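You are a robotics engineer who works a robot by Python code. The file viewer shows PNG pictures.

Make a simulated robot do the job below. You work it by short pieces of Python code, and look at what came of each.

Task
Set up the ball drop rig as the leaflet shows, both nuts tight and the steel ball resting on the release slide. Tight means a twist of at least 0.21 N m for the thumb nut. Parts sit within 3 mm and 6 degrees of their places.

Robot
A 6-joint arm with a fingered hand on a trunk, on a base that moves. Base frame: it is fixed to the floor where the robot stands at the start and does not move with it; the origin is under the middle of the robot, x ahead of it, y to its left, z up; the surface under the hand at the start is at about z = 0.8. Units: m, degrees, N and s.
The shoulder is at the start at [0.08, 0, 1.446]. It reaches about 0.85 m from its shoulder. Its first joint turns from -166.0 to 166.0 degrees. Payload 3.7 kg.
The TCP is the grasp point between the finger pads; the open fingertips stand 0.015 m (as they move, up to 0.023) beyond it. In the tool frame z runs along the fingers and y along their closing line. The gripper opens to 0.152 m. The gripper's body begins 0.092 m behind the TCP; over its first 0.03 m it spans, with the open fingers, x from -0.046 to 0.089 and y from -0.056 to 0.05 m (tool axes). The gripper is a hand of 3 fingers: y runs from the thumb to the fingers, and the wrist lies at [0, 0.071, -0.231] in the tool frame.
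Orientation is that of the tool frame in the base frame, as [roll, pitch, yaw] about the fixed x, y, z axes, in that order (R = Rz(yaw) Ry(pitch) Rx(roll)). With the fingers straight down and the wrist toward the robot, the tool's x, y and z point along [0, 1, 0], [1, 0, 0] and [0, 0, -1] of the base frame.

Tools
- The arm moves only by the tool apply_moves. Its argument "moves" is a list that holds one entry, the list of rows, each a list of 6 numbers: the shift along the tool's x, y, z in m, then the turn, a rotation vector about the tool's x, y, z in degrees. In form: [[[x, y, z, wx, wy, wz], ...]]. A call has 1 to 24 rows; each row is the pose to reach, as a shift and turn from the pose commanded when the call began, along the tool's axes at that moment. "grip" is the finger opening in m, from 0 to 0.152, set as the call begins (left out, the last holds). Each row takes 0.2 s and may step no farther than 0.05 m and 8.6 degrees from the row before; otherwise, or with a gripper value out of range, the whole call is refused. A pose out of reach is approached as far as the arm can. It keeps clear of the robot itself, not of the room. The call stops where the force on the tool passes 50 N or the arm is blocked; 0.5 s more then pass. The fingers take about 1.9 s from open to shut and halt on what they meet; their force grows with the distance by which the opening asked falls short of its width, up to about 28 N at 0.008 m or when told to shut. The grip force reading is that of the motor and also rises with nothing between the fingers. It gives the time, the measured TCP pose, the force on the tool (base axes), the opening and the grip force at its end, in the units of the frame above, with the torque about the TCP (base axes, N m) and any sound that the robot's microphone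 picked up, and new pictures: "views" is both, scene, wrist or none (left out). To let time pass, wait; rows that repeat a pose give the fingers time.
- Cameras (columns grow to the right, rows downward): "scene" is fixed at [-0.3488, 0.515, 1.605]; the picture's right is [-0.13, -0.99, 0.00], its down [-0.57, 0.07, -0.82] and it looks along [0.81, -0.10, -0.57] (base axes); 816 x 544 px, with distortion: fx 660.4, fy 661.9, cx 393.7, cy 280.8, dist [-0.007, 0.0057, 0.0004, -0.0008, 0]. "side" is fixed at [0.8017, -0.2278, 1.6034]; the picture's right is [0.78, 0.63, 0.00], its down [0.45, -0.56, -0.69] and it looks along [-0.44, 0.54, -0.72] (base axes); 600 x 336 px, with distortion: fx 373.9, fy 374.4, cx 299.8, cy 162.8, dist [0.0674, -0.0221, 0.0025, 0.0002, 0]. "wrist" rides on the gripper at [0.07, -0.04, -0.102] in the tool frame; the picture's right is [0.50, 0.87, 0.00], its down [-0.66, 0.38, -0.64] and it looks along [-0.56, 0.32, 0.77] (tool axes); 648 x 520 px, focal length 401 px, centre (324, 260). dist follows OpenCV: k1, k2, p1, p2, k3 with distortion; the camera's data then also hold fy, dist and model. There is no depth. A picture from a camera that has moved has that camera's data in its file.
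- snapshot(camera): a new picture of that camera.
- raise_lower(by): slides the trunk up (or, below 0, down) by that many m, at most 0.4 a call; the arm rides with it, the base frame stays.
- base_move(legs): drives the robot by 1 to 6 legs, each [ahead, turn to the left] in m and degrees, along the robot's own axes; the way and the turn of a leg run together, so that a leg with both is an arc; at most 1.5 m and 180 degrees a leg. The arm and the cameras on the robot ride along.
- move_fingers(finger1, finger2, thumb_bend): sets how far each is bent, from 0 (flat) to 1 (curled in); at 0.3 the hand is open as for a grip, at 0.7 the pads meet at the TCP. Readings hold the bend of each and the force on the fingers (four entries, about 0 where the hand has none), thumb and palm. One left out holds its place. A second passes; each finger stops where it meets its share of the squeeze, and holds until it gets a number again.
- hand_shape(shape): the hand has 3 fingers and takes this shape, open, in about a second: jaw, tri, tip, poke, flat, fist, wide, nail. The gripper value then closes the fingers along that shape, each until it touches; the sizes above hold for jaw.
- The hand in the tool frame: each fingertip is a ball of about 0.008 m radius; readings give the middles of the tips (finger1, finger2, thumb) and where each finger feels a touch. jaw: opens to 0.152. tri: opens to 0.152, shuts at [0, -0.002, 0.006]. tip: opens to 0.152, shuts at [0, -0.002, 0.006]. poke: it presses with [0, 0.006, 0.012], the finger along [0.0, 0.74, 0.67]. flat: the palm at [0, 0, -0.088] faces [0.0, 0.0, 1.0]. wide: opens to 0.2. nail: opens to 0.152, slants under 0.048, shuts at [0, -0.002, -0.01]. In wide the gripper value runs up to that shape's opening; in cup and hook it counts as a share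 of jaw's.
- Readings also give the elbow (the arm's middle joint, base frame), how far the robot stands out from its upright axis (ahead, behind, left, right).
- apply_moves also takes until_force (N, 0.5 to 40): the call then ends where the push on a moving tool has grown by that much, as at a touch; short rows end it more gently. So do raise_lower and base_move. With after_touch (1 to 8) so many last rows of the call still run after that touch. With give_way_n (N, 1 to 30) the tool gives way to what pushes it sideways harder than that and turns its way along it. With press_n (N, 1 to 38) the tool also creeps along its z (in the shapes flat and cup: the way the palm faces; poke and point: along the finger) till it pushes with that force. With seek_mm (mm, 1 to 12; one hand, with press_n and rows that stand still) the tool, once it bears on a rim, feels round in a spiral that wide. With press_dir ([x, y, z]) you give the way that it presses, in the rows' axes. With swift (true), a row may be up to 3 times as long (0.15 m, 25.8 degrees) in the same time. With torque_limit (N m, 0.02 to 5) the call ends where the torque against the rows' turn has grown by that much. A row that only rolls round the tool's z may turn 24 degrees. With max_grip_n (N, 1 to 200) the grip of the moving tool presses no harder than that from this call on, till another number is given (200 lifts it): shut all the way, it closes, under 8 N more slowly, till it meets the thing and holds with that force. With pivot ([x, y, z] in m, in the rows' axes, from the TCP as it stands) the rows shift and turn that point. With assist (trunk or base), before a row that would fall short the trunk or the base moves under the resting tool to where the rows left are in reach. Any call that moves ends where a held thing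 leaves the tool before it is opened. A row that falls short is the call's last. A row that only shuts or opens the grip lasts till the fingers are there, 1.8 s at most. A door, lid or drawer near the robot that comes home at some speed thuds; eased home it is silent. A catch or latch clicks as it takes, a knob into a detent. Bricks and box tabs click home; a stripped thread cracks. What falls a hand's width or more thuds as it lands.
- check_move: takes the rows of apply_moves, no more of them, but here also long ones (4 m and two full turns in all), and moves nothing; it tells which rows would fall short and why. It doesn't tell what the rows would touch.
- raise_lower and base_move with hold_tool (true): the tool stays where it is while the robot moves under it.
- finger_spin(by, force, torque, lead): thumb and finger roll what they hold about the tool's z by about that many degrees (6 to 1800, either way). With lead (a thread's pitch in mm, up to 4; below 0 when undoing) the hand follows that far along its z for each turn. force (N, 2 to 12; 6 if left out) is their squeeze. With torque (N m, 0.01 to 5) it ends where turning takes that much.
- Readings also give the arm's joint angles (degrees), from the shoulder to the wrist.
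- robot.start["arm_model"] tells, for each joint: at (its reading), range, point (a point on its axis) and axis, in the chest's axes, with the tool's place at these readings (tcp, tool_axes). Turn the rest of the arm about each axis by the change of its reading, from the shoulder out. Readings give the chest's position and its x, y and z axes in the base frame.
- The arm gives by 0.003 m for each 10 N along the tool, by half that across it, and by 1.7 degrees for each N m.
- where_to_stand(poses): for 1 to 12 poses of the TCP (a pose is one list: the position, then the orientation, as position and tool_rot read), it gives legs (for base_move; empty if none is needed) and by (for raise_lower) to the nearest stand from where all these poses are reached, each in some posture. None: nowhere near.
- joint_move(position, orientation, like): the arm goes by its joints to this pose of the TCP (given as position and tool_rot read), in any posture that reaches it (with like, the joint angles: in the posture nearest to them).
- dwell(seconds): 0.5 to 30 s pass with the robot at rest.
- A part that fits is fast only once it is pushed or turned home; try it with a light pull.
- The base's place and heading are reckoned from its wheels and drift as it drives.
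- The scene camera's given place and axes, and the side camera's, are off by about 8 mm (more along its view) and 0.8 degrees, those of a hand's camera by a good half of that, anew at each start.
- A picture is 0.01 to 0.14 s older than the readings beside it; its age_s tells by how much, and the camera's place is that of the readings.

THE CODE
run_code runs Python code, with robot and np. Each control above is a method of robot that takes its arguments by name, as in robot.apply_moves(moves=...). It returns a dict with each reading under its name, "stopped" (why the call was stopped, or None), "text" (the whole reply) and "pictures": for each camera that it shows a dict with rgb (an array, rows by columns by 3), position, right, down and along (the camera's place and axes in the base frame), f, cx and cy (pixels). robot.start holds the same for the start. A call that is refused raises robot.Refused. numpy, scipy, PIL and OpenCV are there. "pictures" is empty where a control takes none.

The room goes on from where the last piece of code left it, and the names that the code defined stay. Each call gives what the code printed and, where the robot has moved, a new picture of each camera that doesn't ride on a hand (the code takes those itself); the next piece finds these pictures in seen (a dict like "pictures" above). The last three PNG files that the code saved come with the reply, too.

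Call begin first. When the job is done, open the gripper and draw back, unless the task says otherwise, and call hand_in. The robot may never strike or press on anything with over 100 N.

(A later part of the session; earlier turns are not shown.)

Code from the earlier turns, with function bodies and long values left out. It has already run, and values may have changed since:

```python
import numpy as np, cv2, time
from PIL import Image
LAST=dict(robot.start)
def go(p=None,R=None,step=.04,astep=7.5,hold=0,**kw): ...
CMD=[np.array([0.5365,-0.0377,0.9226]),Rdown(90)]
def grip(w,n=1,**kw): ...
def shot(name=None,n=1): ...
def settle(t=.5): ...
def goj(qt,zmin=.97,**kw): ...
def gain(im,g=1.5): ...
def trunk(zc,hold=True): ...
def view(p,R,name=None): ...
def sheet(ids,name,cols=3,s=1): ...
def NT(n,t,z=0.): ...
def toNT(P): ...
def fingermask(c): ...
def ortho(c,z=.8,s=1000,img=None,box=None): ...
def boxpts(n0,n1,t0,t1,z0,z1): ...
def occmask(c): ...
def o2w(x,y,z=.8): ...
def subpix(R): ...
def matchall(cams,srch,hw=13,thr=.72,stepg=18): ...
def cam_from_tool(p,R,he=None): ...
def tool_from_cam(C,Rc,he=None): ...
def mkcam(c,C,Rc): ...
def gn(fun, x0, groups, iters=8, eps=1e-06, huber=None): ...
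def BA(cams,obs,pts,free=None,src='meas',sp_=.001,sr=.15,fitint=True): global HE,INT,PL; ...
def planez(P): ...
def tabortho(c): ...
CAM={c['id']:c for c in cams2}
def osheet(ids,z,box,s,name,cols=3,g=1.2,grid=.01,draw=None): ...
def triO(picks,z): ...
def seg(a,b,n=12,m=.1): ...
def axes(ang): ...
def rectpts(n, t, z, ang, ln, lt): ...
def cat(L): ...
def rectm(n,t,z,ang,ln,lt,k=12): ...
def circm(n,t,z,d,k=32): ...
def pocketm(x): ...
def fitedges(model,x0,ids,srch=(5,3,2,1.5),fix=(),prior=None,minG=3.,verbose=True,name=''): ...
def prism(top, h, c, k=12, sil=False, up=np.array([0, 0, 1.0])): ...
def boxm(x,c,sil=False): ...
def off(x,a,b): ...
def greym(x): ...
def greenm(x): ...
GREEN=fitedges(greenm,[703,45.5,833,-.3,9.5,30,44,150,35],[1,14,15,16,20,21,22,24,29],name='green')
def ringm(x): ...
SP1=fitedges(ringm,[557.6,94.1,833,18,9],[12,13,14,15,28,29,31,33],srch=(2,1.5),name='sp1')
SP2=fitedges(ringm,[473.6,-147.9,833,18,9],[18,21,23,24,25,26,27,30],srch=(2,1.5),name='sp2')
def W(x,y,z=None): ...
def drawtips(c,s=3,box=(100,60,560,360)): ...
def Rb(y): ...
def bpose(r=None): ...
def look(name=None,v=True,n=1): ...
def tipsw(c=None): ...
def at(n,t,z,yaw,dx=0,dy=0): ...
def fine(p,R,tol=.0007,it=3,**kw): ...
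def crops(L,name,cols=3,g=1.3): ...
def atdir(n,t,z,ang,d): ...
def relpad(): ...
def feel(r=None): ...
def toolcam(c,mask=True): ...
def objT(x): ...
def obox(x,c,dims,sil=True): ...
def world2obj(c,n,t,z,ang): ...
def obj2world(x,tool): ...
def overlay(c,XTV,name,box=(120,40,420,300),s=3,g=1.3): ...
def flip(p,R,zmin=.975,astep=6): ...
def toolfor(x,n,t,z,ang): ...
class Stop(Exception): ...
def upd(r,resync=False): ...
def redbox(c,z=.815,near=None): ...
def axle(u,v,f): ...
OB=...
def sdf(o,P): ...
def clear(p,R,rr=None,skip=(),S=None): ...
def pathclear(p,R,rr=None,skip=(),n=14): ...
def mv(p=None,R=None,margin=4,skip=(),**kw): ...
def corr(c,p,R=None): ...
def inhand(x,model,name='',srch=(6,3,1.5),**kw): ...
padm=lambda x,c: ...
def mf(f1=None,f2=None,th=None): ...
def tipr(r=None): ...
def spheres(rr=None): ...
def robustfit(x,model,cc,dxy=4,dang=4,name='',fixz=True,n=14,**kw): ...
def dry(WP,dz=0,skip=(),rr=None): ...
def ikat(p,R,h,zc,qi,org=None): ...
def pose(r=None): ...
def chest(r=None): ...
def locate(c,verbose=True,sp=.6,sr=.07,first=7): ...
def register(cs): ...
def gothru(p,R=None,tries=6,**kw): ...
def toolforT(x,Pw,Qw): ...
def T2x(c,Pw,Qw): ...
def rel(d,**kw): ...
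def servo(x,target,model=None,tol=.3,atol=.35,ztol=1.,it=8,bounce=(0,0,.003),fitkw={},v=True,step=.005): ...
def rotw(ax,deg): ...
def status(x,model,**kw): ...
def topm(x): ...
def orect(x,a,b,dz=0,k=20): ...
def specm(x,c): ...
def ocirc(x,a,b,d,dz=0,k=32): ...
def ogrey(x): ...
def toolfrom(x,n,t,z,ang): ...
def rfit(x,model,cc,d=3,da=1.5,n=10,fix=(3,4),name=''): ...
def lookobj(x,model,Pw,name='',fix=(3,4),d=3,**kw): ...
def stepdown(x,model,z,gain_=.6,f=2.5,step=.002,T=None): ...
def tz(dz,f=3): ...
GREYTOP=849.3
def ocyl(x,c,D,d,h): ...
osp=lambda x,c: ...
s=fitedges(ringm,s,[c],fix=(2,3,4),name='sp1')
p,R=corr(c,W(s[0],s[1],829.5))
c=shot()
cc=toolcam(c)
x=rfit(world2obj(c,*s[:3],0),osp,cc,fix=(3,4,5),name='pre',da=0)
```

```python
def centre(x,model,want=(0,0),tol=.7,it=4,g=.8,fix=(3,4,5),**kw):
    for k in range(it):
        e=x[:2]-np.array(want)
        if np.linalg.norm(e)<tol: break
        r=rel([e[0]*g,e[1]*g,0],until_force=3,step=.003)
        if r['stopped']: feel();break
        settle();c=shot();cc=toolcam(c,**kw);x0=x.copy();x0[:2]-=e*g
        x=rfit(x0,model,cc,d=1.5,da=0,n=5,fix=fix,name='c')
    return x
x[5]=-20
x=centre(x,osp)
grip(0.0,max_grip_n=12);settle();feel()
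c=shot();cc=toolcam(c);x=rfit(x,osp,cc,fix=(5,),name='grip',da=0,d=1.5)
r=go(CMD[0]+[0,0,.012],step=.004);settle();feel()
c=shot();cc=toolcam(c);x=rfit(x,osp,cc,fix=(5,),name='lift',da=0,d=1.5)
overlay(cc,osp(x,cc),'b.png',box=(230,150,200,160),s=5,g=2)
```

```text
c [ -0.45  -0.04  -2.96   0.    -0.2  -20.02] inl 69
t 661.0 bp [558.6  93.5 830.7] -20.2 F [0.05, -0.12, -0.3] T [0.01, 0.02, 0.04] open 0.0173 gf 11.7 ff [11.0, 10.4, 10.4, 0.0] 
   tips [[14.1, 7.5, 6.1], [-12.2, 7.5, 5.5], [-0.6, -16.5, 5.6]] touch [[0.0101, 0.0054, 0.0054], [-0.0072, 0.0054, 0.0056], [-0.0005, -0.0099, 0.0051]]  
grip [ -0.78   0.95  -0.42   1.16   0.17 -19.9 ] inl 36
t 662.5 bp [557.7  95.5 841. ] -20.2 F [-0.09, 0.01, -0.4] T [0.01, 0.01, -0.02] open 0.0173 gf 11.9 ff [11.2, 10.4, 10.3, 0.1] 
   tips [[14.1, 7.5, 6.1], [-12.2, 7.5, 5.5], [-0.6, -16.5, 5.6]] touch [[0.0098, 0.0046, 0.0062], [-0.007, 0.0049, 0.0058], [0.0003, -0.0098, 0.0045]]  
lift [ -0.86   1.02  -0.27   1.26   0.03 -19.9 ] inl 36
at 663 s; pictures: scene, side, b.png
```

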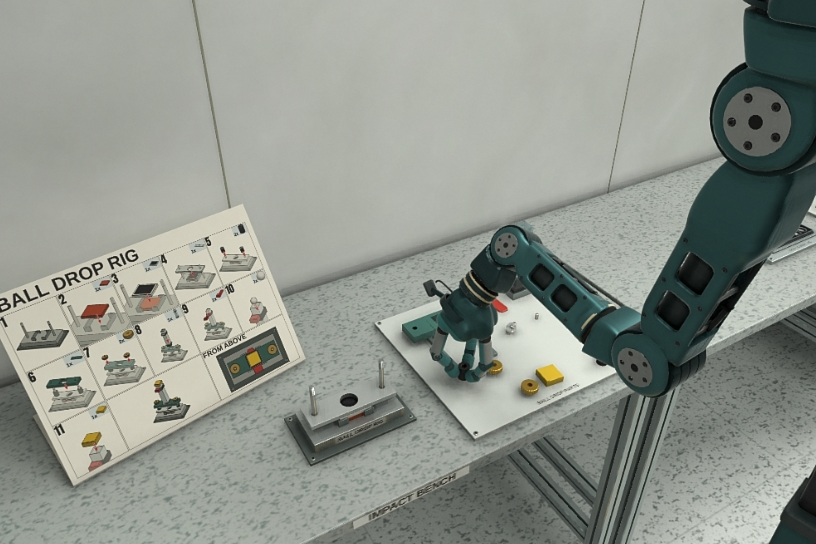

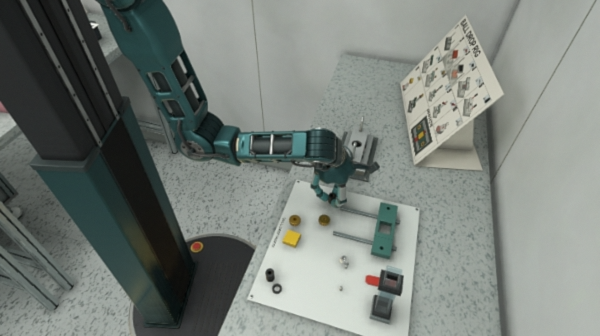

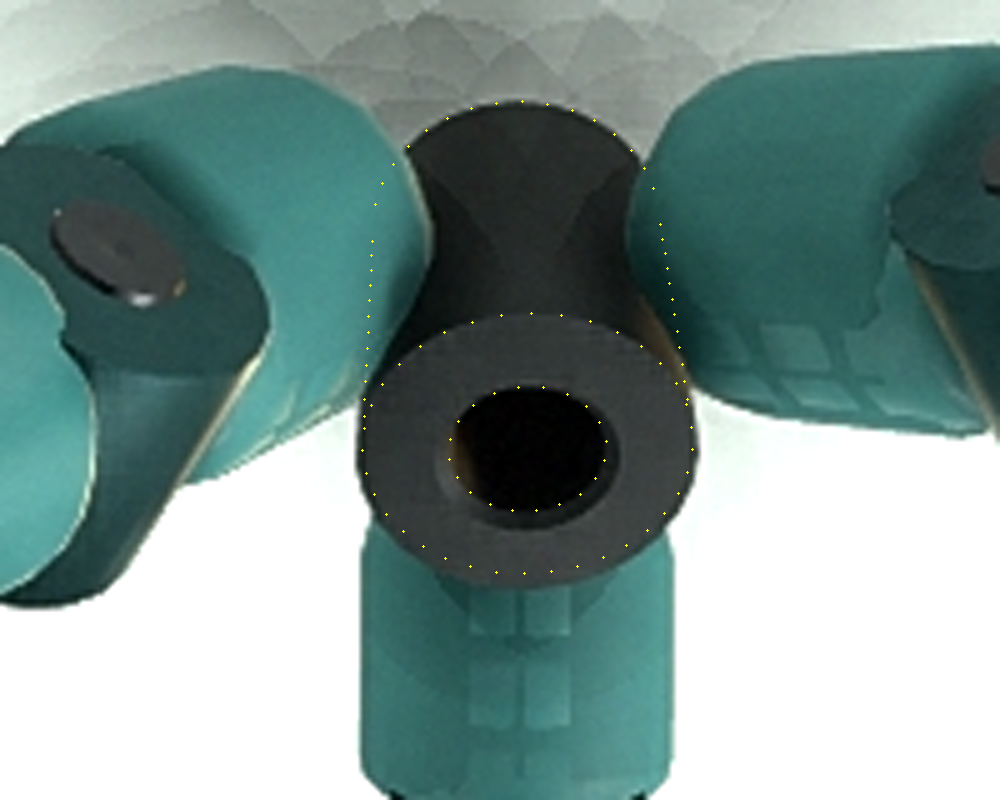

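```python
def ocyl2(x,c,D,d,h,arc=35):
    p,R=objT(x);ax=R[:,2];v=c['position']-p;vr=v-ax*(v@ax);u=vr/np.linalg.norm(vr);w=np.cross(ax,u);r=D/2000
    L=[ocirc(x,0,0,D,k=48)]
    if d: L.append(ocirc(x,0,0,d[0],dz=-d[1],k=16))
    t_=np.radians(np.linspace(-arc,arc,16))[:,None]
    L.append((p-ax*h/1000+r*(np.cos(t_)*u+np.sin(t_)*w),-np.sin(t_)*u+np.cos(t_)*w))
    return cat(L)
osp2=lambda x,c: ocyl2(x,c,20,None,25)
cc=toolcam(c,False)
x0=np.array([-.5,.3,-3,0,0,-20.])
x=fitedges(osp2,x0,[cc],srch=(5,3,2,1.5),fix=(5,),name='x',minG=2)
overlay(cc,[osp2(x,cc),ocirc(x,0,0,11.5),ocirc(x,0,0,9.5,dz=-1)],'b.png',box=(230,150,200,160),s=5,g=2)
```

```text
x [  1.41  -0.48  -4.63   0.43  -1.01 -20.  ] n [62] med px 0.12
at 663 s; pictures: b.png
```

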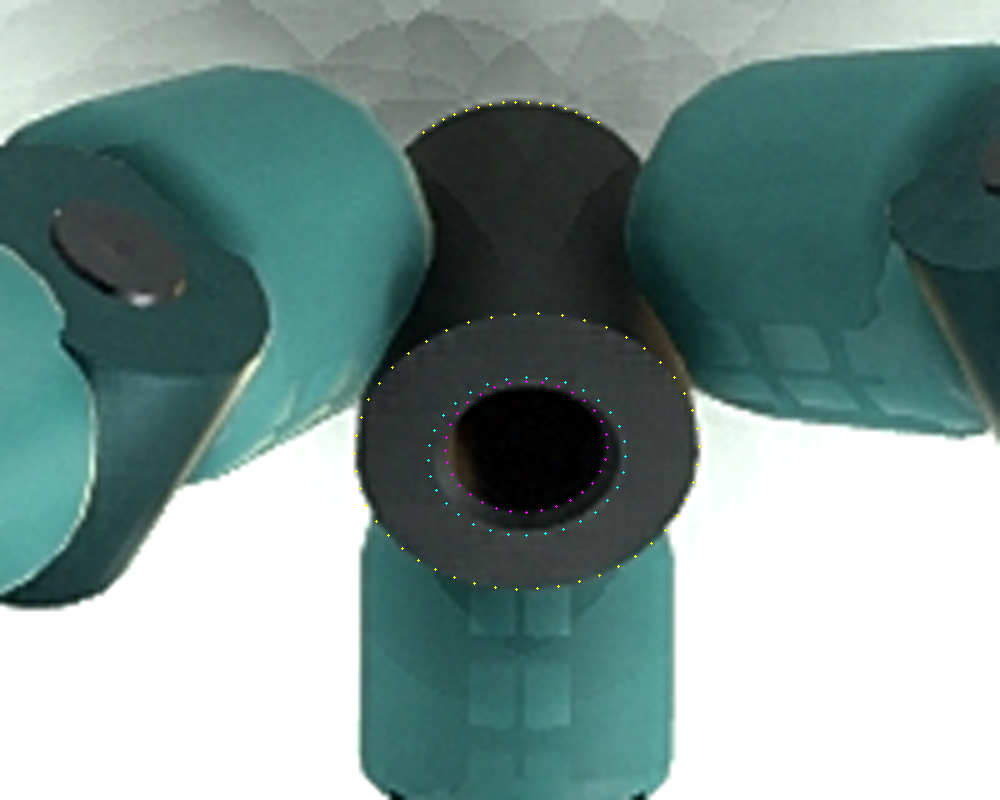

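```python
xs=x.copy();OB.pop('sp1',None)
SL=(584.16,361.55);SR=(583.8,241.8)
mv(CMD[0]+[0,0,.11],step=.03)
pt,Rt=toolfor(xs,*SL,945,0)
mv(pt+[0,0,.008],Rt,step=.03)
def nomask(model): 
    return model
_tc=toolcam
def servo2(x,target,model=None,mask=False,tol=.6,atol=1,ztol=1.2,it=6,g=.7,fitkw={},f=3):
    for k in range(it):
        c=look(v=False)
        if model is not None: x=fitedges(model,x,[toolcam(c,mask)],verbose=False,srch=(3,1.5),**fitkw)
        o=obj2world(x,c['tool']);e=o[:4]-np.array(target);e[3]=(e[3]+180)%360-180
        print(k,'err',np.round(e,2),'tilt',np.round(o[4:],2),'nm',c['nm'],'x',np.round(x,1),'F',LAST['mean force'])
        if np.hypot(*e[:2])<tol and abs(e[3])<atol and abs(e[2])<ztol and abs(o[4:]).max()<.9: break
        if k==it-1: break
        if abs(e[3])<atol and abs(o[4:]).max()<.7:
            gg=1 if np.hypot(*e[:2])>2.5 else g
            p=CMD[0]-W(e[0]*gg,e[1]*gg,e[2]);R=CMD[1].copy()
        else: p,R=corr(c,*toolfor(x,*target))
        if np.linalg.norm(p-CMD[0])<.002: go(p+[0,0,.003],R)
        r=go(p,R,step=.005,until_force=f)
        if r['stopped']: print('touch');feel();break
    servo2.c=c;return x,e
xs,e=servo2(xs,(*SL,936,0),None)
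c=servo2.c;cc=toolcam(c,False);y=fitedges(osp2,xs,[cc],fix=(5,),name='x',minG=2)
overlay(c,[cat([circm(*SL,GREYTOP,8),circm(*SL,907.4,8)])],'b.png',box=(180,20,300,300),s=3,g=1.5)
```

```text
0 err [-2.2   1.63 14.82 -0.12] tilt [-0.28 -0.11] nm 294 x [  1.4  -0.5  -4.6   0.4  -1.  -20. ] F [0.05, -0.1, -0.06]
1 err [ 2.28 -0.12  1.66 -0.11] tilt [-0.26 -0.11] nm 100 x [  1.4  -0.5  -4.6   0.4  -1.  -20. ] F [-0.15, -0.08, 0.09]
2 err [ 0.85 -0.43  0.56 -0.12] tilt [-0.28 -0.11] nm 291 x [  1.4  -0.5  -4.6   0.4  -1.  -20. ] F [0.16, 0.05, -0.34]
3 err [ 0.6  -1.06 -0.21 -0.11] tilt [-0.27 -0.11] nm 289 x [  1.4  -0.5  -4.6   0.4  -1.  -20. ] F [-0.14, -0.11, -0.4]
4 err [ 0.19  0.5   0.6  -0.12] tilt [-0.27 -0.11] nm 293 x [  1.4  -0.5  -4.6   0.4  -1.  -20. ] F [-0.37, 0.11, -0.26]
x [  1.36  -0.3   -4.52  -0.19  -0.21 -20.  ] n [60] med px 0.14
at 674 s; pictures: scene, side, b.png
```

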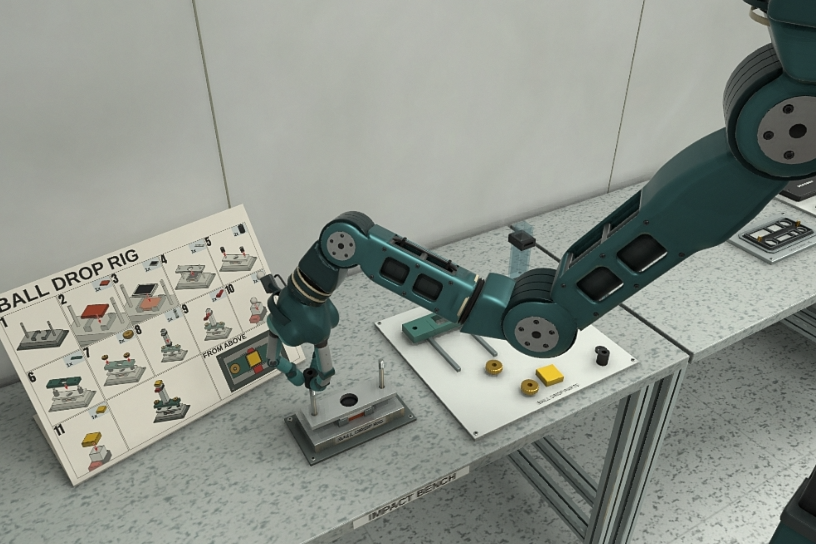

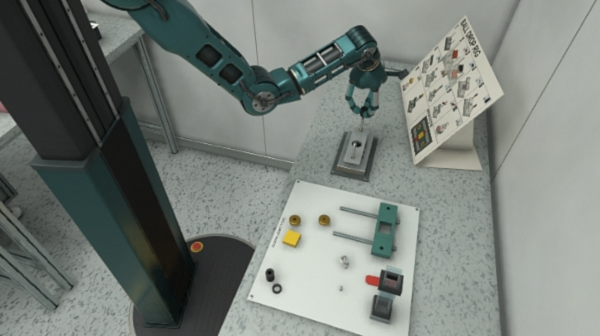

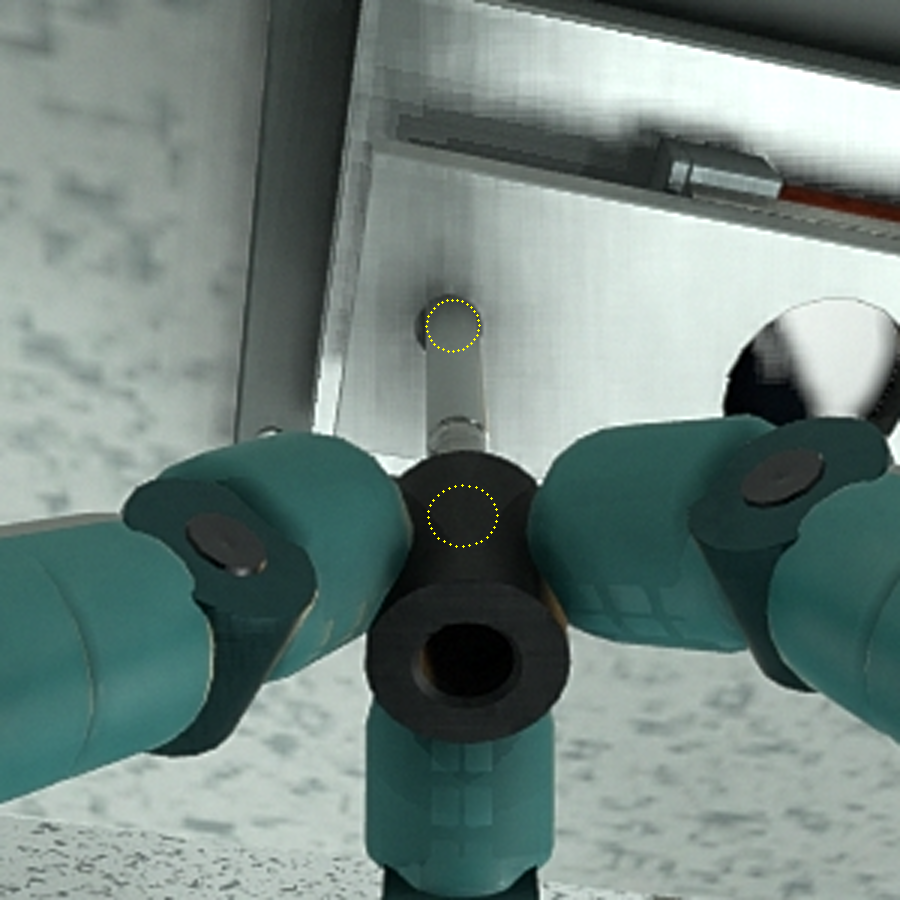

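```python
TG=np.array([*SL,0,0])
r=tz(-12,3);xs=stepdown(xs,None,None)
if not r['stopped']:
    r=tz(-45,4);xs=stepdown(xs,None,None)
feel()
```

```text
tz -9.4 [583.3 361.4 919.7] [582.3 361.  922.1] [0.2, 0.3, 0.3]
at [584.06 361.47 924.48  -0.12  -0.24  -0.12] nm 281 F [0.34, 0.56, -0.18] [10.7, 8.7, 11.7] x [  1.4  -0.5  -4.6   0.4  -1.  -20. ]
tz -46.0 [583.7 363.5 873.2] [582.3 361.  876.1] [-0.4, 0.8, 0.2]
at [584.2  361.98 879.14  -0.13  -0.26  -0.13] nm 212 F [0.1, 0.3, 0.01] [11.8, 9.6, 11.9] x [  1.4  -0.5  -4.6   0.4  -1.  -20. ]
t 679.8 bp [583.7 363.5 873.1] -20.0 F [0.1, 0.3, 0.01] T [-0.03, 0.0, -0.02] open 0.0167 gf 12.2 ff [11.8, 9.6, 11.9, 0.1] 
   tips [[14.1, 7.5, 6.1], [-11.1, 6.8, 6.4], [0.2, -14.6, 5.4]] touch [[0.01, 0.0044, 0.0061], [-0.0065, 0.0055, 0.0057], [0.001, -0.0106, 0.0054]]
at 680 s; pictures: scene, side
```

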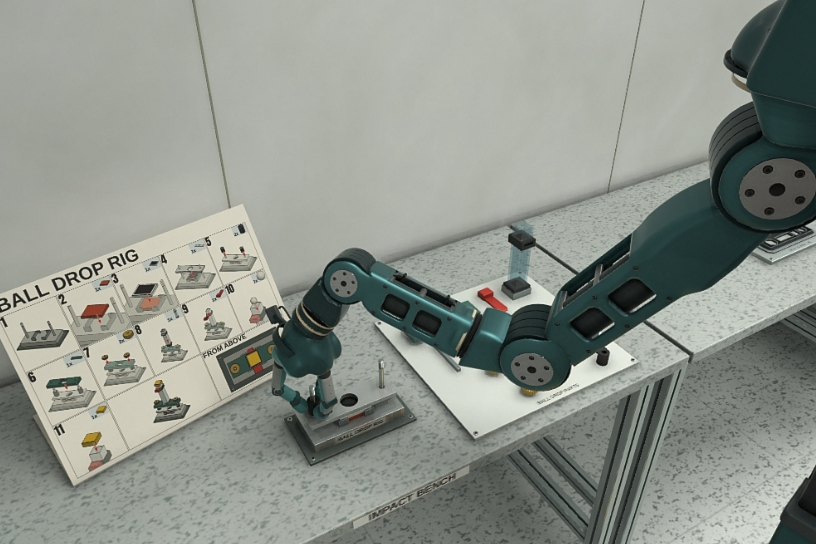

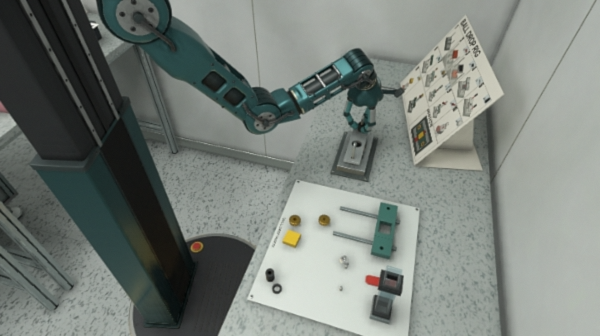

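```python
def tz(dz,f=3):
    z0=LAST['chest position'][2];b0=bpose()[0]
    kw={} if f is None else dict(until_force=f)
    r=robot.raise_lower(by=dz/1000,**kw);upd(r)
    if r['stopped']: print('STOP',r['stopped'])
    else: CMD[0]=CMD[0]+[0,0,dz/1000]
    print('tz',dz,np.round(bpose()[0],1),np.round(toNT(CMD[0])*1000,1),r['wrist_force'])
    return r
CMD[0][2]-=.0016
r=tz(-4.6,1.5);xs=stepdown(xs,None,None);feel()
```

```text
tz -4.6 [584.1 362.2 870. ] [582.3 361.  869.9] [0.3, 0.3, -0.9]
at [584.3  362.15 874.94  -0.11  -0.23  -0.12] nm 192 F [0.25, 0.17, 0.09] [11.6, 8.9, 11.8] x [  1.4  -0.5  -4.6   0.4  -1.  -20. ]
t 681.4 bp [584.1 362.2 870. ] -20.0 F [0.25, 0.17, 0.09] T [-0.02, 0.02, -0.02] open 0.0164 gf 12.4 ff [11.6, 8.9, 11.8, 0.0] 
   tips [[14.1, 7.5, 6.1], [-11.1, 6.8, 6.4], [0.2, -14.6, 5.4]] touch [[0.0099, 0.005, 0.006], [-0.0074, 0.0041, 0.0063], [0.001, -0.0101, 0.0048]]
at 681 s; pictures: scene, side
```

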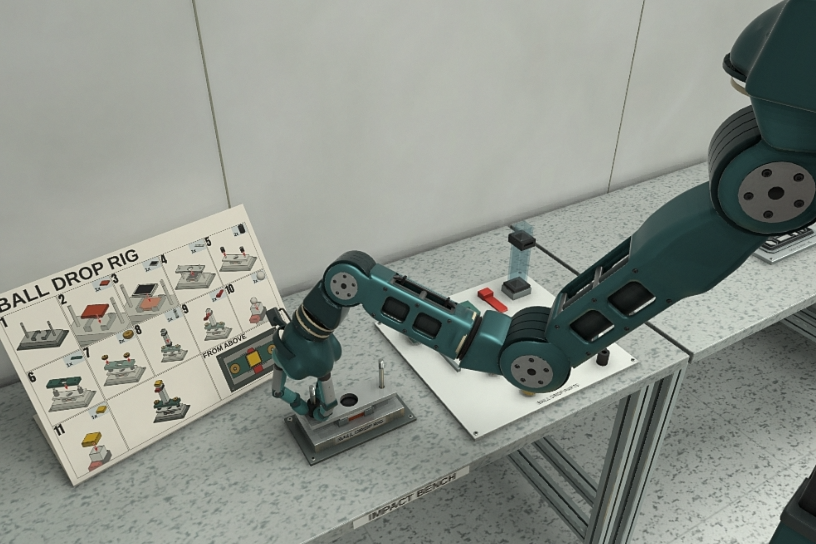

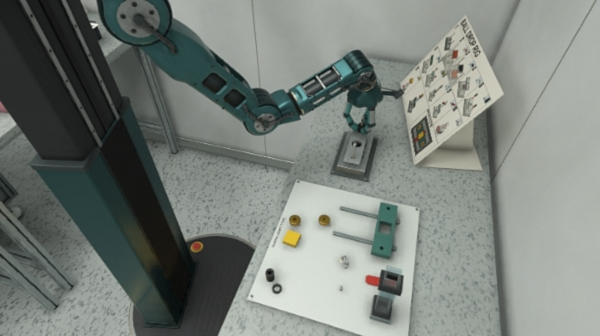

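```python
grip(0.05);feel()
tz(75,None)
OB['spL']=('c',*SL,20,849,874.5)
c=look('a.png')
s=fitedges(lambda x:circm(*x[:4]),[*SL,874.3,20],[c],fix=(3,),name='spL')
print(LAST['chest position'])
dry([(W(540,100,950),Rb(-25)),(W(473.4,-147.6,950),Rb(-40)),(W(473.4,-147.6,875),Rb(-40)),(W(473.4,-147.6,830),Rb(-40))],skip=('sp2',),rr=33)
dry([(W(540,100,950),Rb(-25)),(W(473.4,-147.6,930),Rb(-40)),(W(473.4,-147.6,875),Rb(-40)),(W(473.4,-147.6,830),Rb(-40))],skip=('sp2',),rr=33,dz=.06)
```

```text
t 682.8 bp [584.  362.2 869.8] -20.0 F [0.1, 0.06, 0.18] T [0.0, -0.03, 0.0] open 0.0502 gf 0.0 ff [0.1, 0.1, 0.1, 0.1] 
   tips [[28.4, 16.5, 5.6], [-28.5, 17.3, 6.4], [0.4, -32.7, 6.1]] touch None  
tz 75 [583.1 362.8 943.2] [582.3 361.  944.9] [-0.2, 0.0, 0.2]
id 219 n 144 px 0.039 true-meas [ 0.03 -0.14  0.   -0.02 -0.02 -0.15] true-cmd [-0.2  0.9  0.1]
spL [584.22 361.86 874.24  20.  ] n [24] med px 0.1
[0.1294, 0.0383, 1.4018]
[540. 100. 950.] [  7.   5. 119.  34. -99. 134.] [('studL', 22.3), ('studR', 24.2), ('spL', 55.1)]
fail at 7 / 8 [  51.    2.  122.   45. -115.  114.] 1.3
[ 473. -148.  950.] None [('nut1', 110.6), ('nut2', 110.6), ('studR', 112.5)]
fail at 1 / 8 [  56.    3.  118.   45. -115.  109.] 2.8
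[ 473. -148.  875.] None [('ring', 46.9), ('cap', 68.8), ('nut2', 115.8)]
[ 473. -148.  830.] [ 57.  -0.  98.  40. -98.  92.] [('ring', 3.6), ('cap', 50.0), ('nut2', 101.6)]
[540. 100. 950.] [  7.   1. 109.  33. -88. 127.] [('studL', 22.3), ('studR', 24.2), ('spL', 55.1)]
[ 473. -148.  930.] [  57.    0.  106.   42. -105.   98.] [('cap', 98.2), ('ring', 101.7), ('nut2', 102.0)]
[ 473. -148.  875.] [ 57.  -0.  94.  40. -96.  90.] [('ring', 46.9), ('cap', 68.8), ('nut2', 115.8)]
[ 473. -148.  830.] [ 57.   1.  83.  40. -88.  84.] [('ring', 3.6), ('cap', 50.0), ('nut2', 101.6)]
at 685 s; pictures: scene, side, a.png
```

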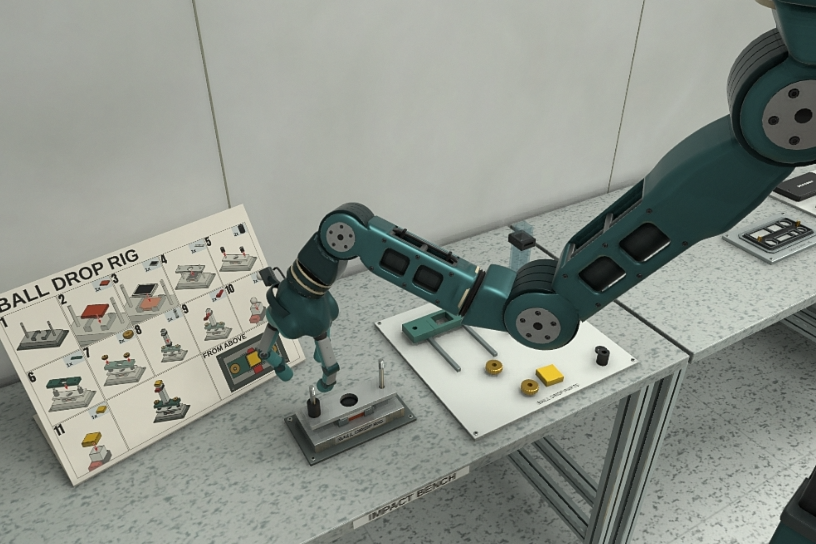

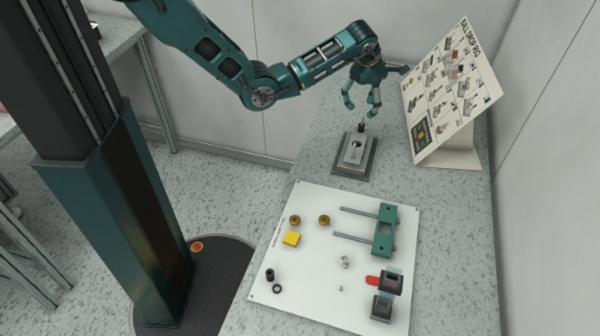

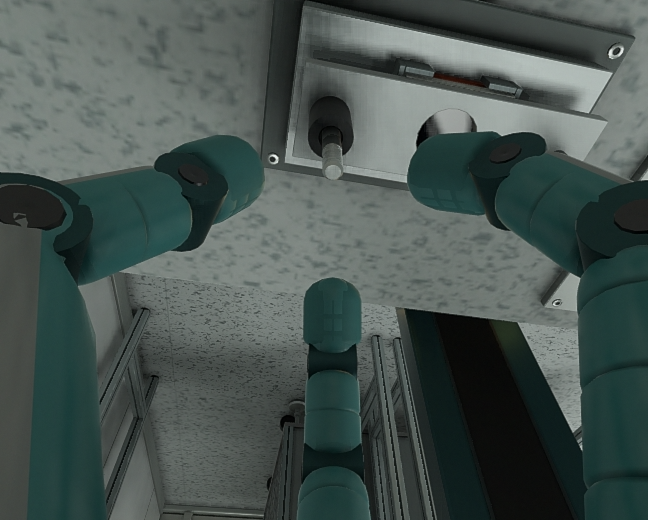

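```python
trunk(1.455)
mv(W(540,100,950),Rb(-25))
mv(W(473.4,-147.6,930),Rb(-60))
mv(W(473.4,-147.6,872),Rb(-60))
c=look('a.png');print(LAST['elbow'])
s=fitedges(ringm,SP2,[c],fix=(2,3,4),name='sp2')
x=world2obj(c,*s[:3],0);x=fitedges(osp,x,[toolcam(c)],fix=(5,),name='x');print(np.round(obj2world(x,c['tool']),2))
```

```text
id 220 n 18 px 0.183 true-meas [-0.43 -0.46  0.01 -0.01 -0.09 -0.  ] true-cmd [ 0.6  0.  -0.2]
[0.2057, 0.0802, 1.1088]
sp2 [ 473.03 -147.11  833.16   19.91    9.57] n [46] med px 0.26
x [ -0.88   0.35  38.19  -0.07  -0.29 -59.78] n [93] med px 0.14
[ 473.24 -147.21  833.61    0.      0.12   -0.17]
at 691 s; pictures: scene, side, a.png
```

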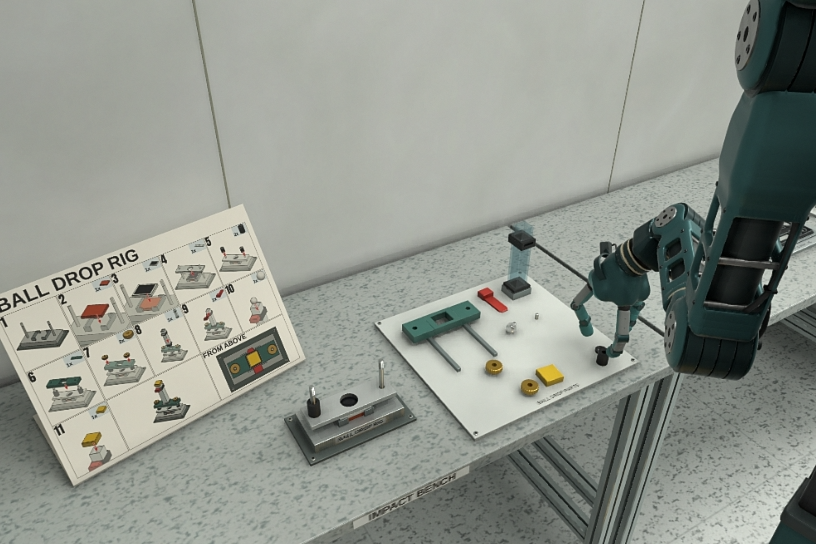

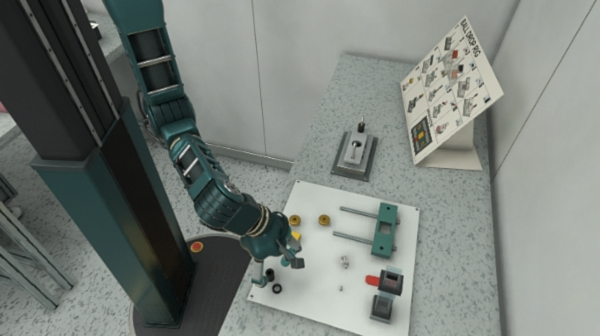

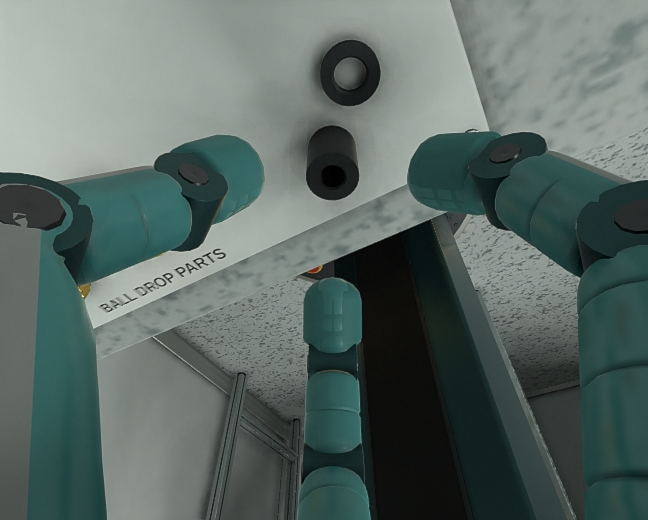

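```python
grip(0.036)
p,R=corr(c,W(473.24,-147.2,829.5));mv(p,margin=2,skip=('sp2',),until_force=3,step=.008);feel()
settle();c=shot();cc=toolcam(c);c['tool']=c['meas'];x=rfit(world2obj(c,473.24,-147.2,833.4,0),osp,cc,fix=(3,4,5),name='pre',da=0)
x[5]=-60
x=centre(x,osp,want=(.6,0))
grip(0.0,max_grip_n=12);settle();feel()
r=go(CMD[0]+[0,0,.012],step=.004);settle();feel()
c=shot();cc=toolcam(c,False);x=fitedges(osp2,np.r_[1,-.3,-4,0,0,-60],[cc],srch=(5,3,2,1.5),fix=(5,),name='x',minG=2)
overlay(cc,osp2(x,cc),'b.png',box=(230,150,200,160),s=5,g=2)
```

```text
t 694.3 bp [ 472.4 -147.4  829.9] -59.8 F [-0.3, 0.5, -0.5] T [-0.01, 0.03, 0.01] open 0.0353 gf 0.0 ff [0.0, 0.0, 0.0, 0.0] 
   tips [[23.3, 12.7, 5.9], [-22.0, 12.9, 6.5], [-0.2, -25.7, 6.4]] touch None  
pre [  1.04  -0.88  -3.5    0.    -0.   -70.19] inl 69
c [  0.59   0.5   -2.51   0.    -0.   -35.74] inl 69
t 697.6 bp [ 473.4 -147.3  831.5] -59.8 F [-0.31, 0.32, 0.09] T [0.0, 0.01, 0.03] open 0.0166 gf 7.8 ff [7.4, 7.8, 7.5, 0.1] 
   tips [[14.5, 9.5, 5.3], [-12.4, 7.1, 6.3], [-0.1, -16.6, 5.6]] touch [[0.0099, 0.0058, 0.0061], [-0.0082, 0.0039, 0.006], [0.0016, -0.0107, 0.0064]]  
t 699.0 bp [ 472.9 -147.2  844.1] -59.8 F [-0.06, 0.1, -0.25] T [0.03, 0.04, 0.01] open 0.0166 gf 8.1 ff [7.4, 7.8, 7.5, 0.1] 
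   tips [[14.5, 9.5, 5.3], [-12.4, 7.1, 6.3], [-0.1, -16.6, 5.6]] touch [[0.0098, 0.0053, 0.0057], [-0.0089, 0.0036, 0.006], [0.0015, -0.0102, 0.0061]]  
x [  1.79   0.11  -3.82  -0.64   0.03 -60.  ] n [62] med px 0.07
at 699 s; pictures: scene, side, b.png
```

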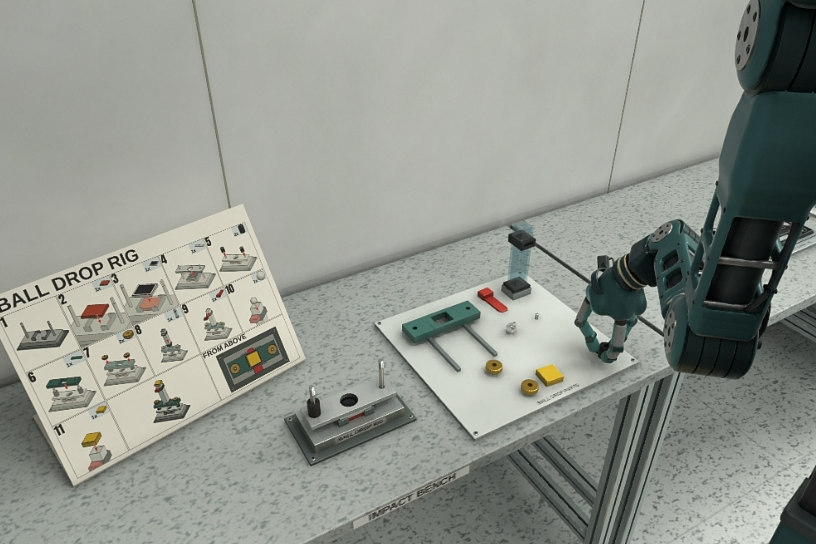

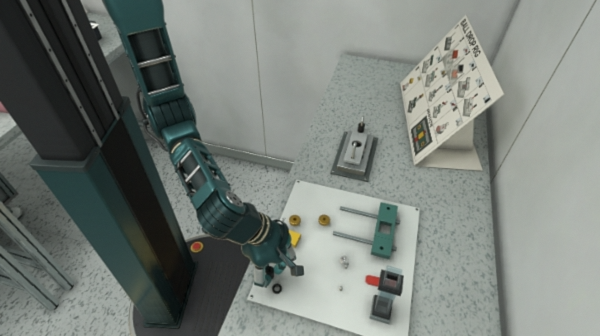

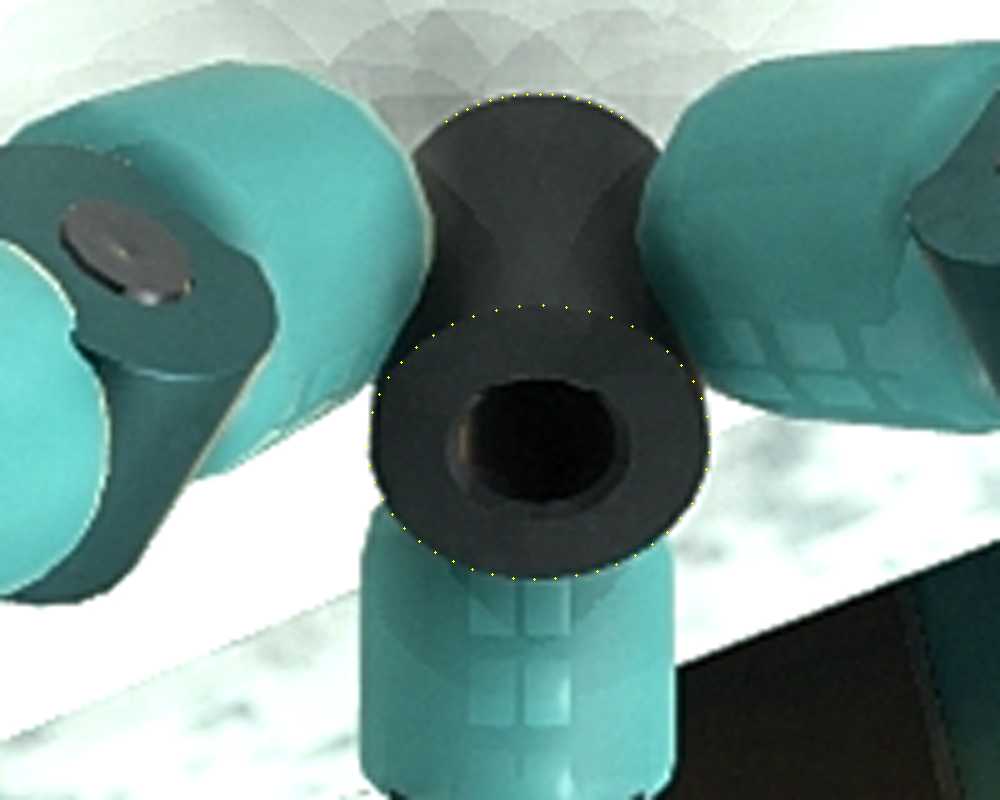

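```python
xs=x.copy();xs[5]=-20;OB.pop('sp2',None)
# keep the axis tilt when relabelling the spin angle
def respin(x,ang):
    p,R=objT(x);ax=R[:,2]
    from scipy.optimize import least_squares as ls
    s=ls(lambda v: objT(np.r_[x[:3],v,ang])[1][:,2]-ax,x[3:5]);return np.r_[x[:3],s.x,ang]
xs=respin(x,-20);print(xs)
mv(W(480,-130,900),step=.03)
mv(W(540,100,950),Rb(-25),step=.03)
trunk(1.41)
pt,Rt=toolfor(xs,*SR,945,0)
mv(pt+[0,0,.002],Rt,step=.03)
xs,e=servo2(xs,(*SR,936,0),None)
c=servo2.c;cc=toolcam(c,False);y=fitedges(osp2,xs,[cc],fix=(5,),name='x',minG=2)
overlay(c,[cat([circm(*SR,GREYTOP,8),circm(*SR,907.4,8)])],'b.png',box=(180,20,300,300),s=3,g=1.5)
```

```text
[  1.792    0.1052  -3.8186  -0.6374   0.029  -20.    ]
0 err [ 0.94 -1.63 10.24  0.35] tilt [-0.05  0.05] nm 40 x [  1.8   0.1  -3.8  -0.6   0.  -20. ] F [0.01, -0.05, -0.66]
1 err [-1.3  -0.38  0.62  0.33] tilt [-0.03  0.03] nm 44 x [  1.8   0.1  -3.8  -0.6   0.  -20. ] F [-0.15, 0.45, -0.3]
2 err [-0.71 -0.53 -0.82  0.32] tilt [-0.01  0.03] nm 42 x [  1.8   0.1  -3.8  -0.6   0.  -20. ] F [0.04, -0.14, -0.47]
3 err [-0.1   0.02  0.66  0.31] tilt [0.01 0.02] nm 43 x [  1.8   0.1  -3.8  -0.6   0.  -20. ] F [-0.15, 0.11, 0.0]
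x [  2.15   0.39  -3.83   0.15   0.44 -20.  ] n [59] med px 0.11
at 711 s; pictures: scene, side, b.png
```

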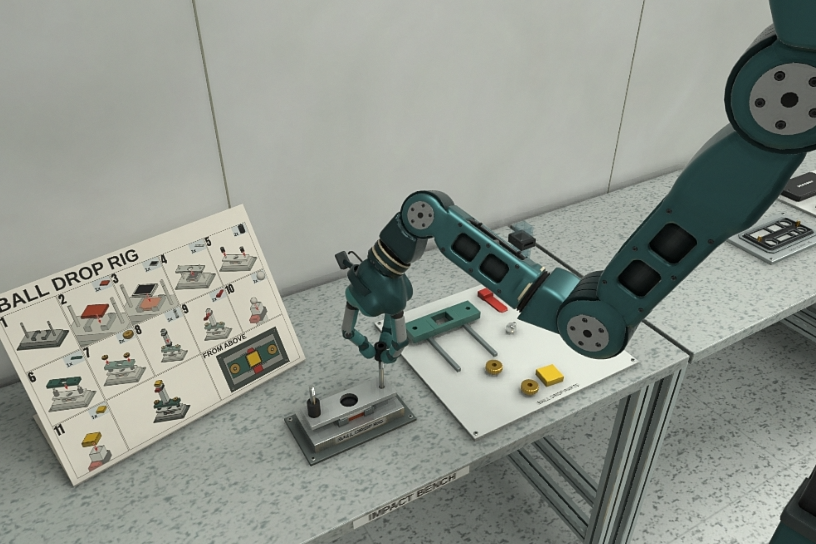

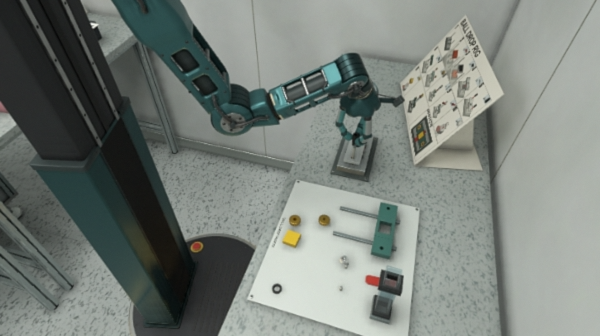

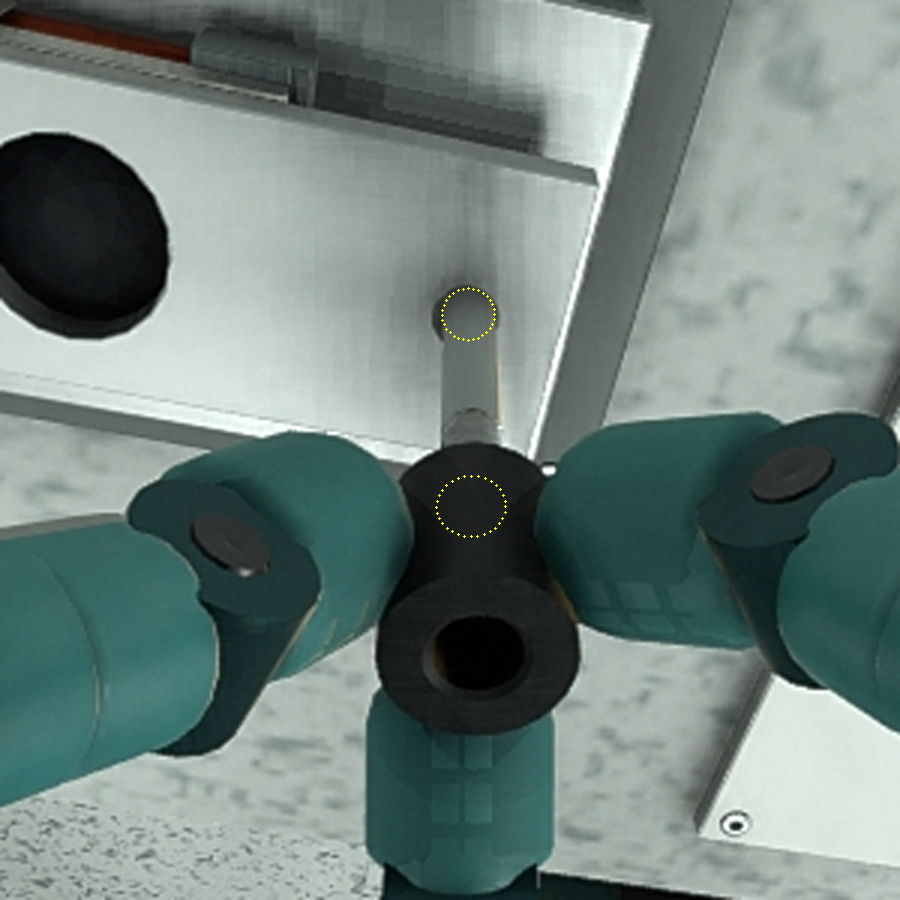

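```python
TG=np.array([*SR,0,0])
r=tz(-12,3);xs=stepdown(xs,None,None)
if not r['stopped']:
    r=tz(-45,4);xs=stepdown(xs,None,None)
    if not r['stopped']:
        z=obj2world(xs,CAM[max(CAM)]['tool'])[2]
        r=tz(874.9-z,1.5);xs=stepdown(xs,None,None)
feel()
```

```text
tz -12 [583.1 242.4 920. ] [582.9 244.3 921.1] [-0.3, 0.2, 0.0]
at [584.24 241.63 924.27   0.32   0.01   0.04] nm 53 F [0.13, 0.2, 0.03] [8.8, 5.6, 9.2] x [  1.8   0.1  -3.8  -0.6   0.  -20. ]
tz -45 [583.3 242.6 875.3] [582.9 244.3 876.1] [-0.2, -0.1, 0.3]
at [584.13 242.39 879.3    0.31   0.03   0.05] nm 73 F [-0.46, -0.57, -0.22] [8.5, 5.6, 8.8] x [  1.8   0.1  -3.8  -0.6   0.  -20. ]
tz -4.4010941597873625 [583.3 243.5 871.6] [582.9 244.3 871.7] [-0.2, 0.2, -0.1]
at [584.02 242.43 875.22   0.32  -0.     0.04] nm 76 F [-0.19, 0.02, 0.12] [8.5, 5.6, 8.8] x [  1.8   0.1  -3.8  -0.6   0.  -20. ]
t 719.2 bp [583.4 243.4 871.6] -19.8 F [-0.19, 0.02, 0.12] T [-0.01, -0.03, -0.01] open 0.0162 gf 8.6 ff [8.5, 5.6, 8.8, 0.0] 
   tips [[15.5, 9.4, 4.6], [-13.0, 7.4, 6.0], [0.2, -14.7, 5.8]] touch [[0.0108, 0.005, 0.0055], [-0.0091, 0.0045, 0.0062], [0.0026, -0.0106, 0.0056]]
at 719 s; pictures: scene, side
```

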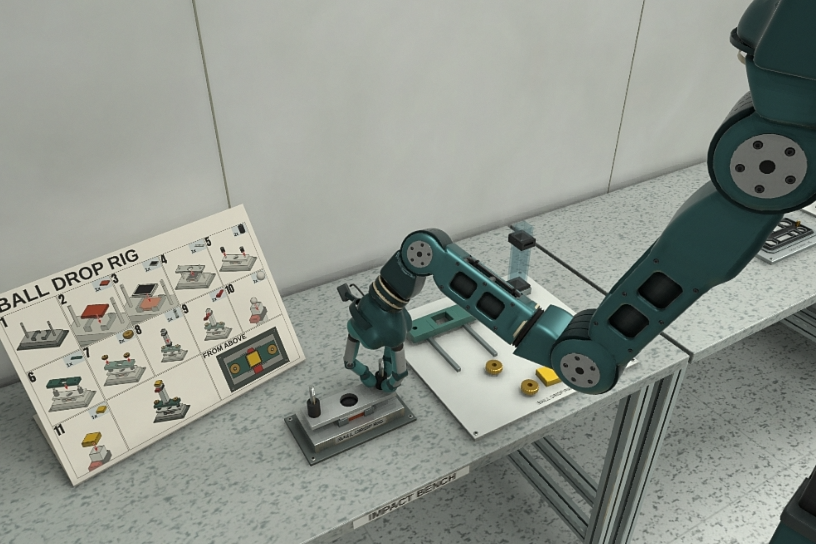

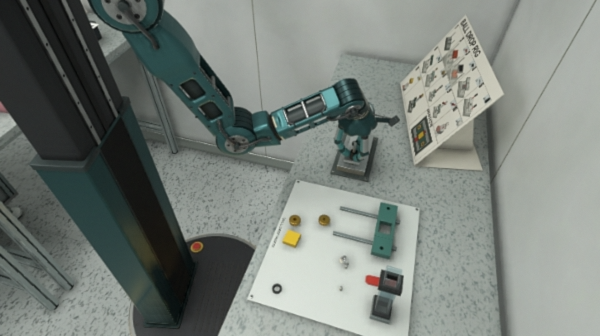

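```python
grip(0.05);tz(75,None)
OB['spR']=('c',*SR,20,849,874.5)
c=look('a.png')
s=fitedges(lambda x:circm(*x[:4]),[*SR,874.3,20],[c],fix=(3,),name='spR')
trunk(1.388)
grip(0.11)
mv(W(680,60,945),Rb(-30.3))
mv(W(715,46,905),Rb(-30.3))
c=look('b.png')
g=fitedges(greenm,GREEN,[c],fix=(2,4,5,6,7,8),name='green')
```

```text
tz 75 [582.3 242.9 945.1] [582.9 244.3 946.7] [0.2, -0.5, -0.1]
id 231 n 167 px 0.029 true-meas [-0.11  0.17  0.52 -0.01 -0.    0.11] true-cmd [-0.1 -1.3 -0.6]
spR [584.18 242.24 874.01  20.  ] n [28] med px 0.12
id 232 n 165 px 0.019 true-meas [ 1.52 -0.63  0.3  -0.03  0.03  0.06] true-cmd [-1.   2.  -0.1]
green [702.7   45.86 832.67  -0.44   9.42  28.91  43.83 150.01  34.67] n [98] med px 0.34
at 728 s; pictures: scene, side, a.png, b.png
```

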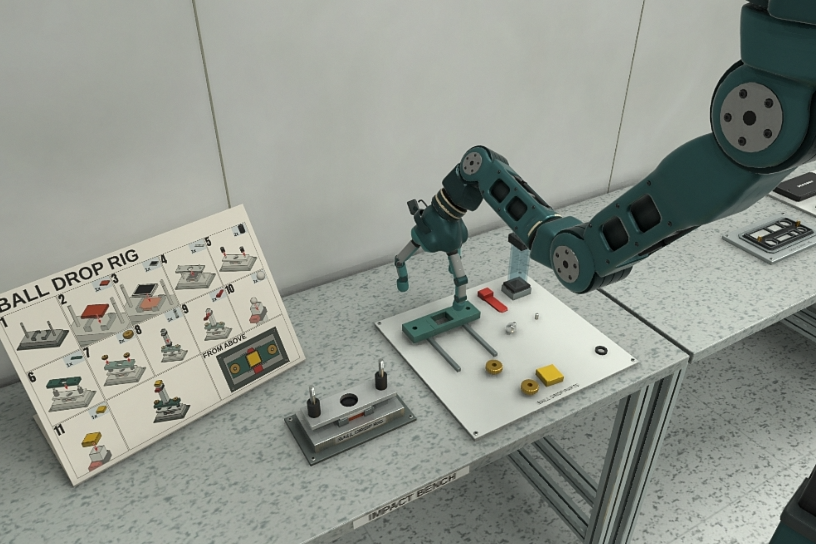

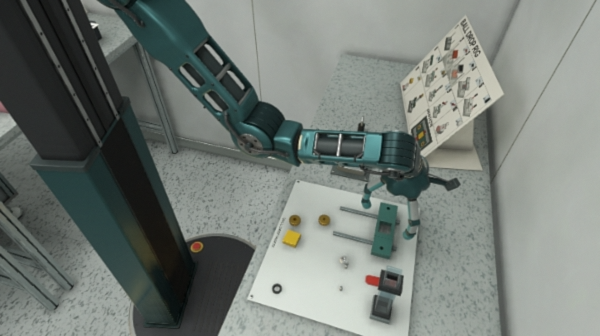

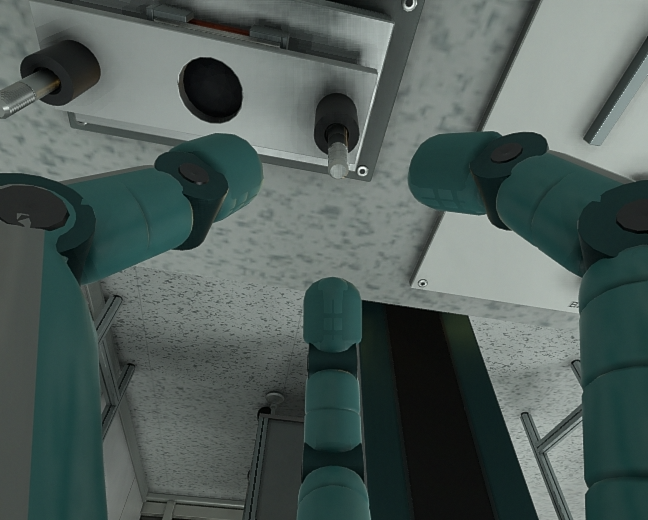

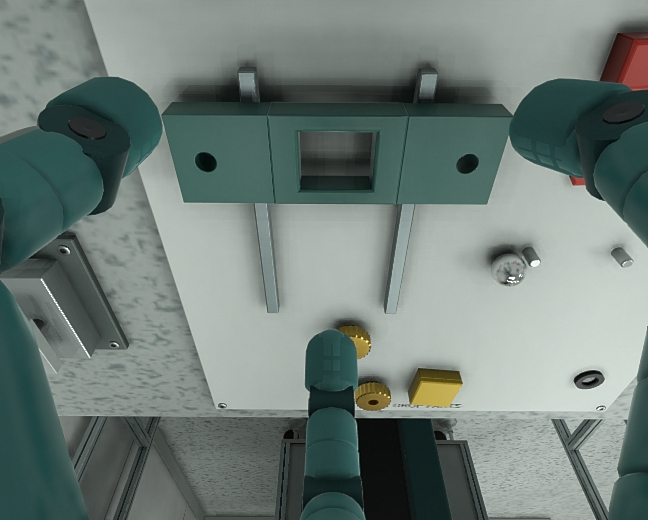

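```python
GREEN[:2]=g[:2];GREEN[3]=-.38
def ogreen(x): return cat([ocirc(x,0,60,9.42,k=16),ocirc(x,0,-60,9.42,k=16),orect(x,28.9,34.67,k=12),orect(x,43.83,150.0,k=30)])
mf(0.60,0.44,0.597);settle();print(tipr())
upd(robot.apply_moves(moves=[[[0]*6]],max_grip_n=24))
print(clear(W(722,45.8,832),Rb(-30.3)))
p,R=corr(c,W(722.5,45.8,855));mv(p)
c=look()
x=world2obj(c,*GREEN[:4]);cc=toolcam(c);x=rfit(x,ogreen,cc,name='green');print(np.round(obj2world(x,c['tool']),2))
im=overlay(cc,ogreen(x),None,box=(100,60,450,240));m=cv2.resize(cc['fm'][60:300,100:550].astype(np.uint8),None,fx=3,fy=3,interpolation=0)>0
im[m]=im[m]*.6+np.array([60,0,0]);Image.fromarray(im).save('b.png')
```

```text
(array([28.9, 57.4, 28.8]), array([6.5, 6. , 5.6]))
[('green', 1.6), ('railL', 3.0), ('railR', 3.8), ('slide', 73.2)]
id 233 n 60 px 0.022 true-meas [-0.61 -1.1  -0.3   0.02 -0.07 -0.12] true-cmd [1.6 0.1 0.4]
green [-5495.39 10629.99 10422.82     0.18    -0.16   -42.14] inl 132
[-9362.39 -6423.03 -9550.37    11.95    -0.      -0.  ]
at 731 s; pictures: scene, side, b.png
```

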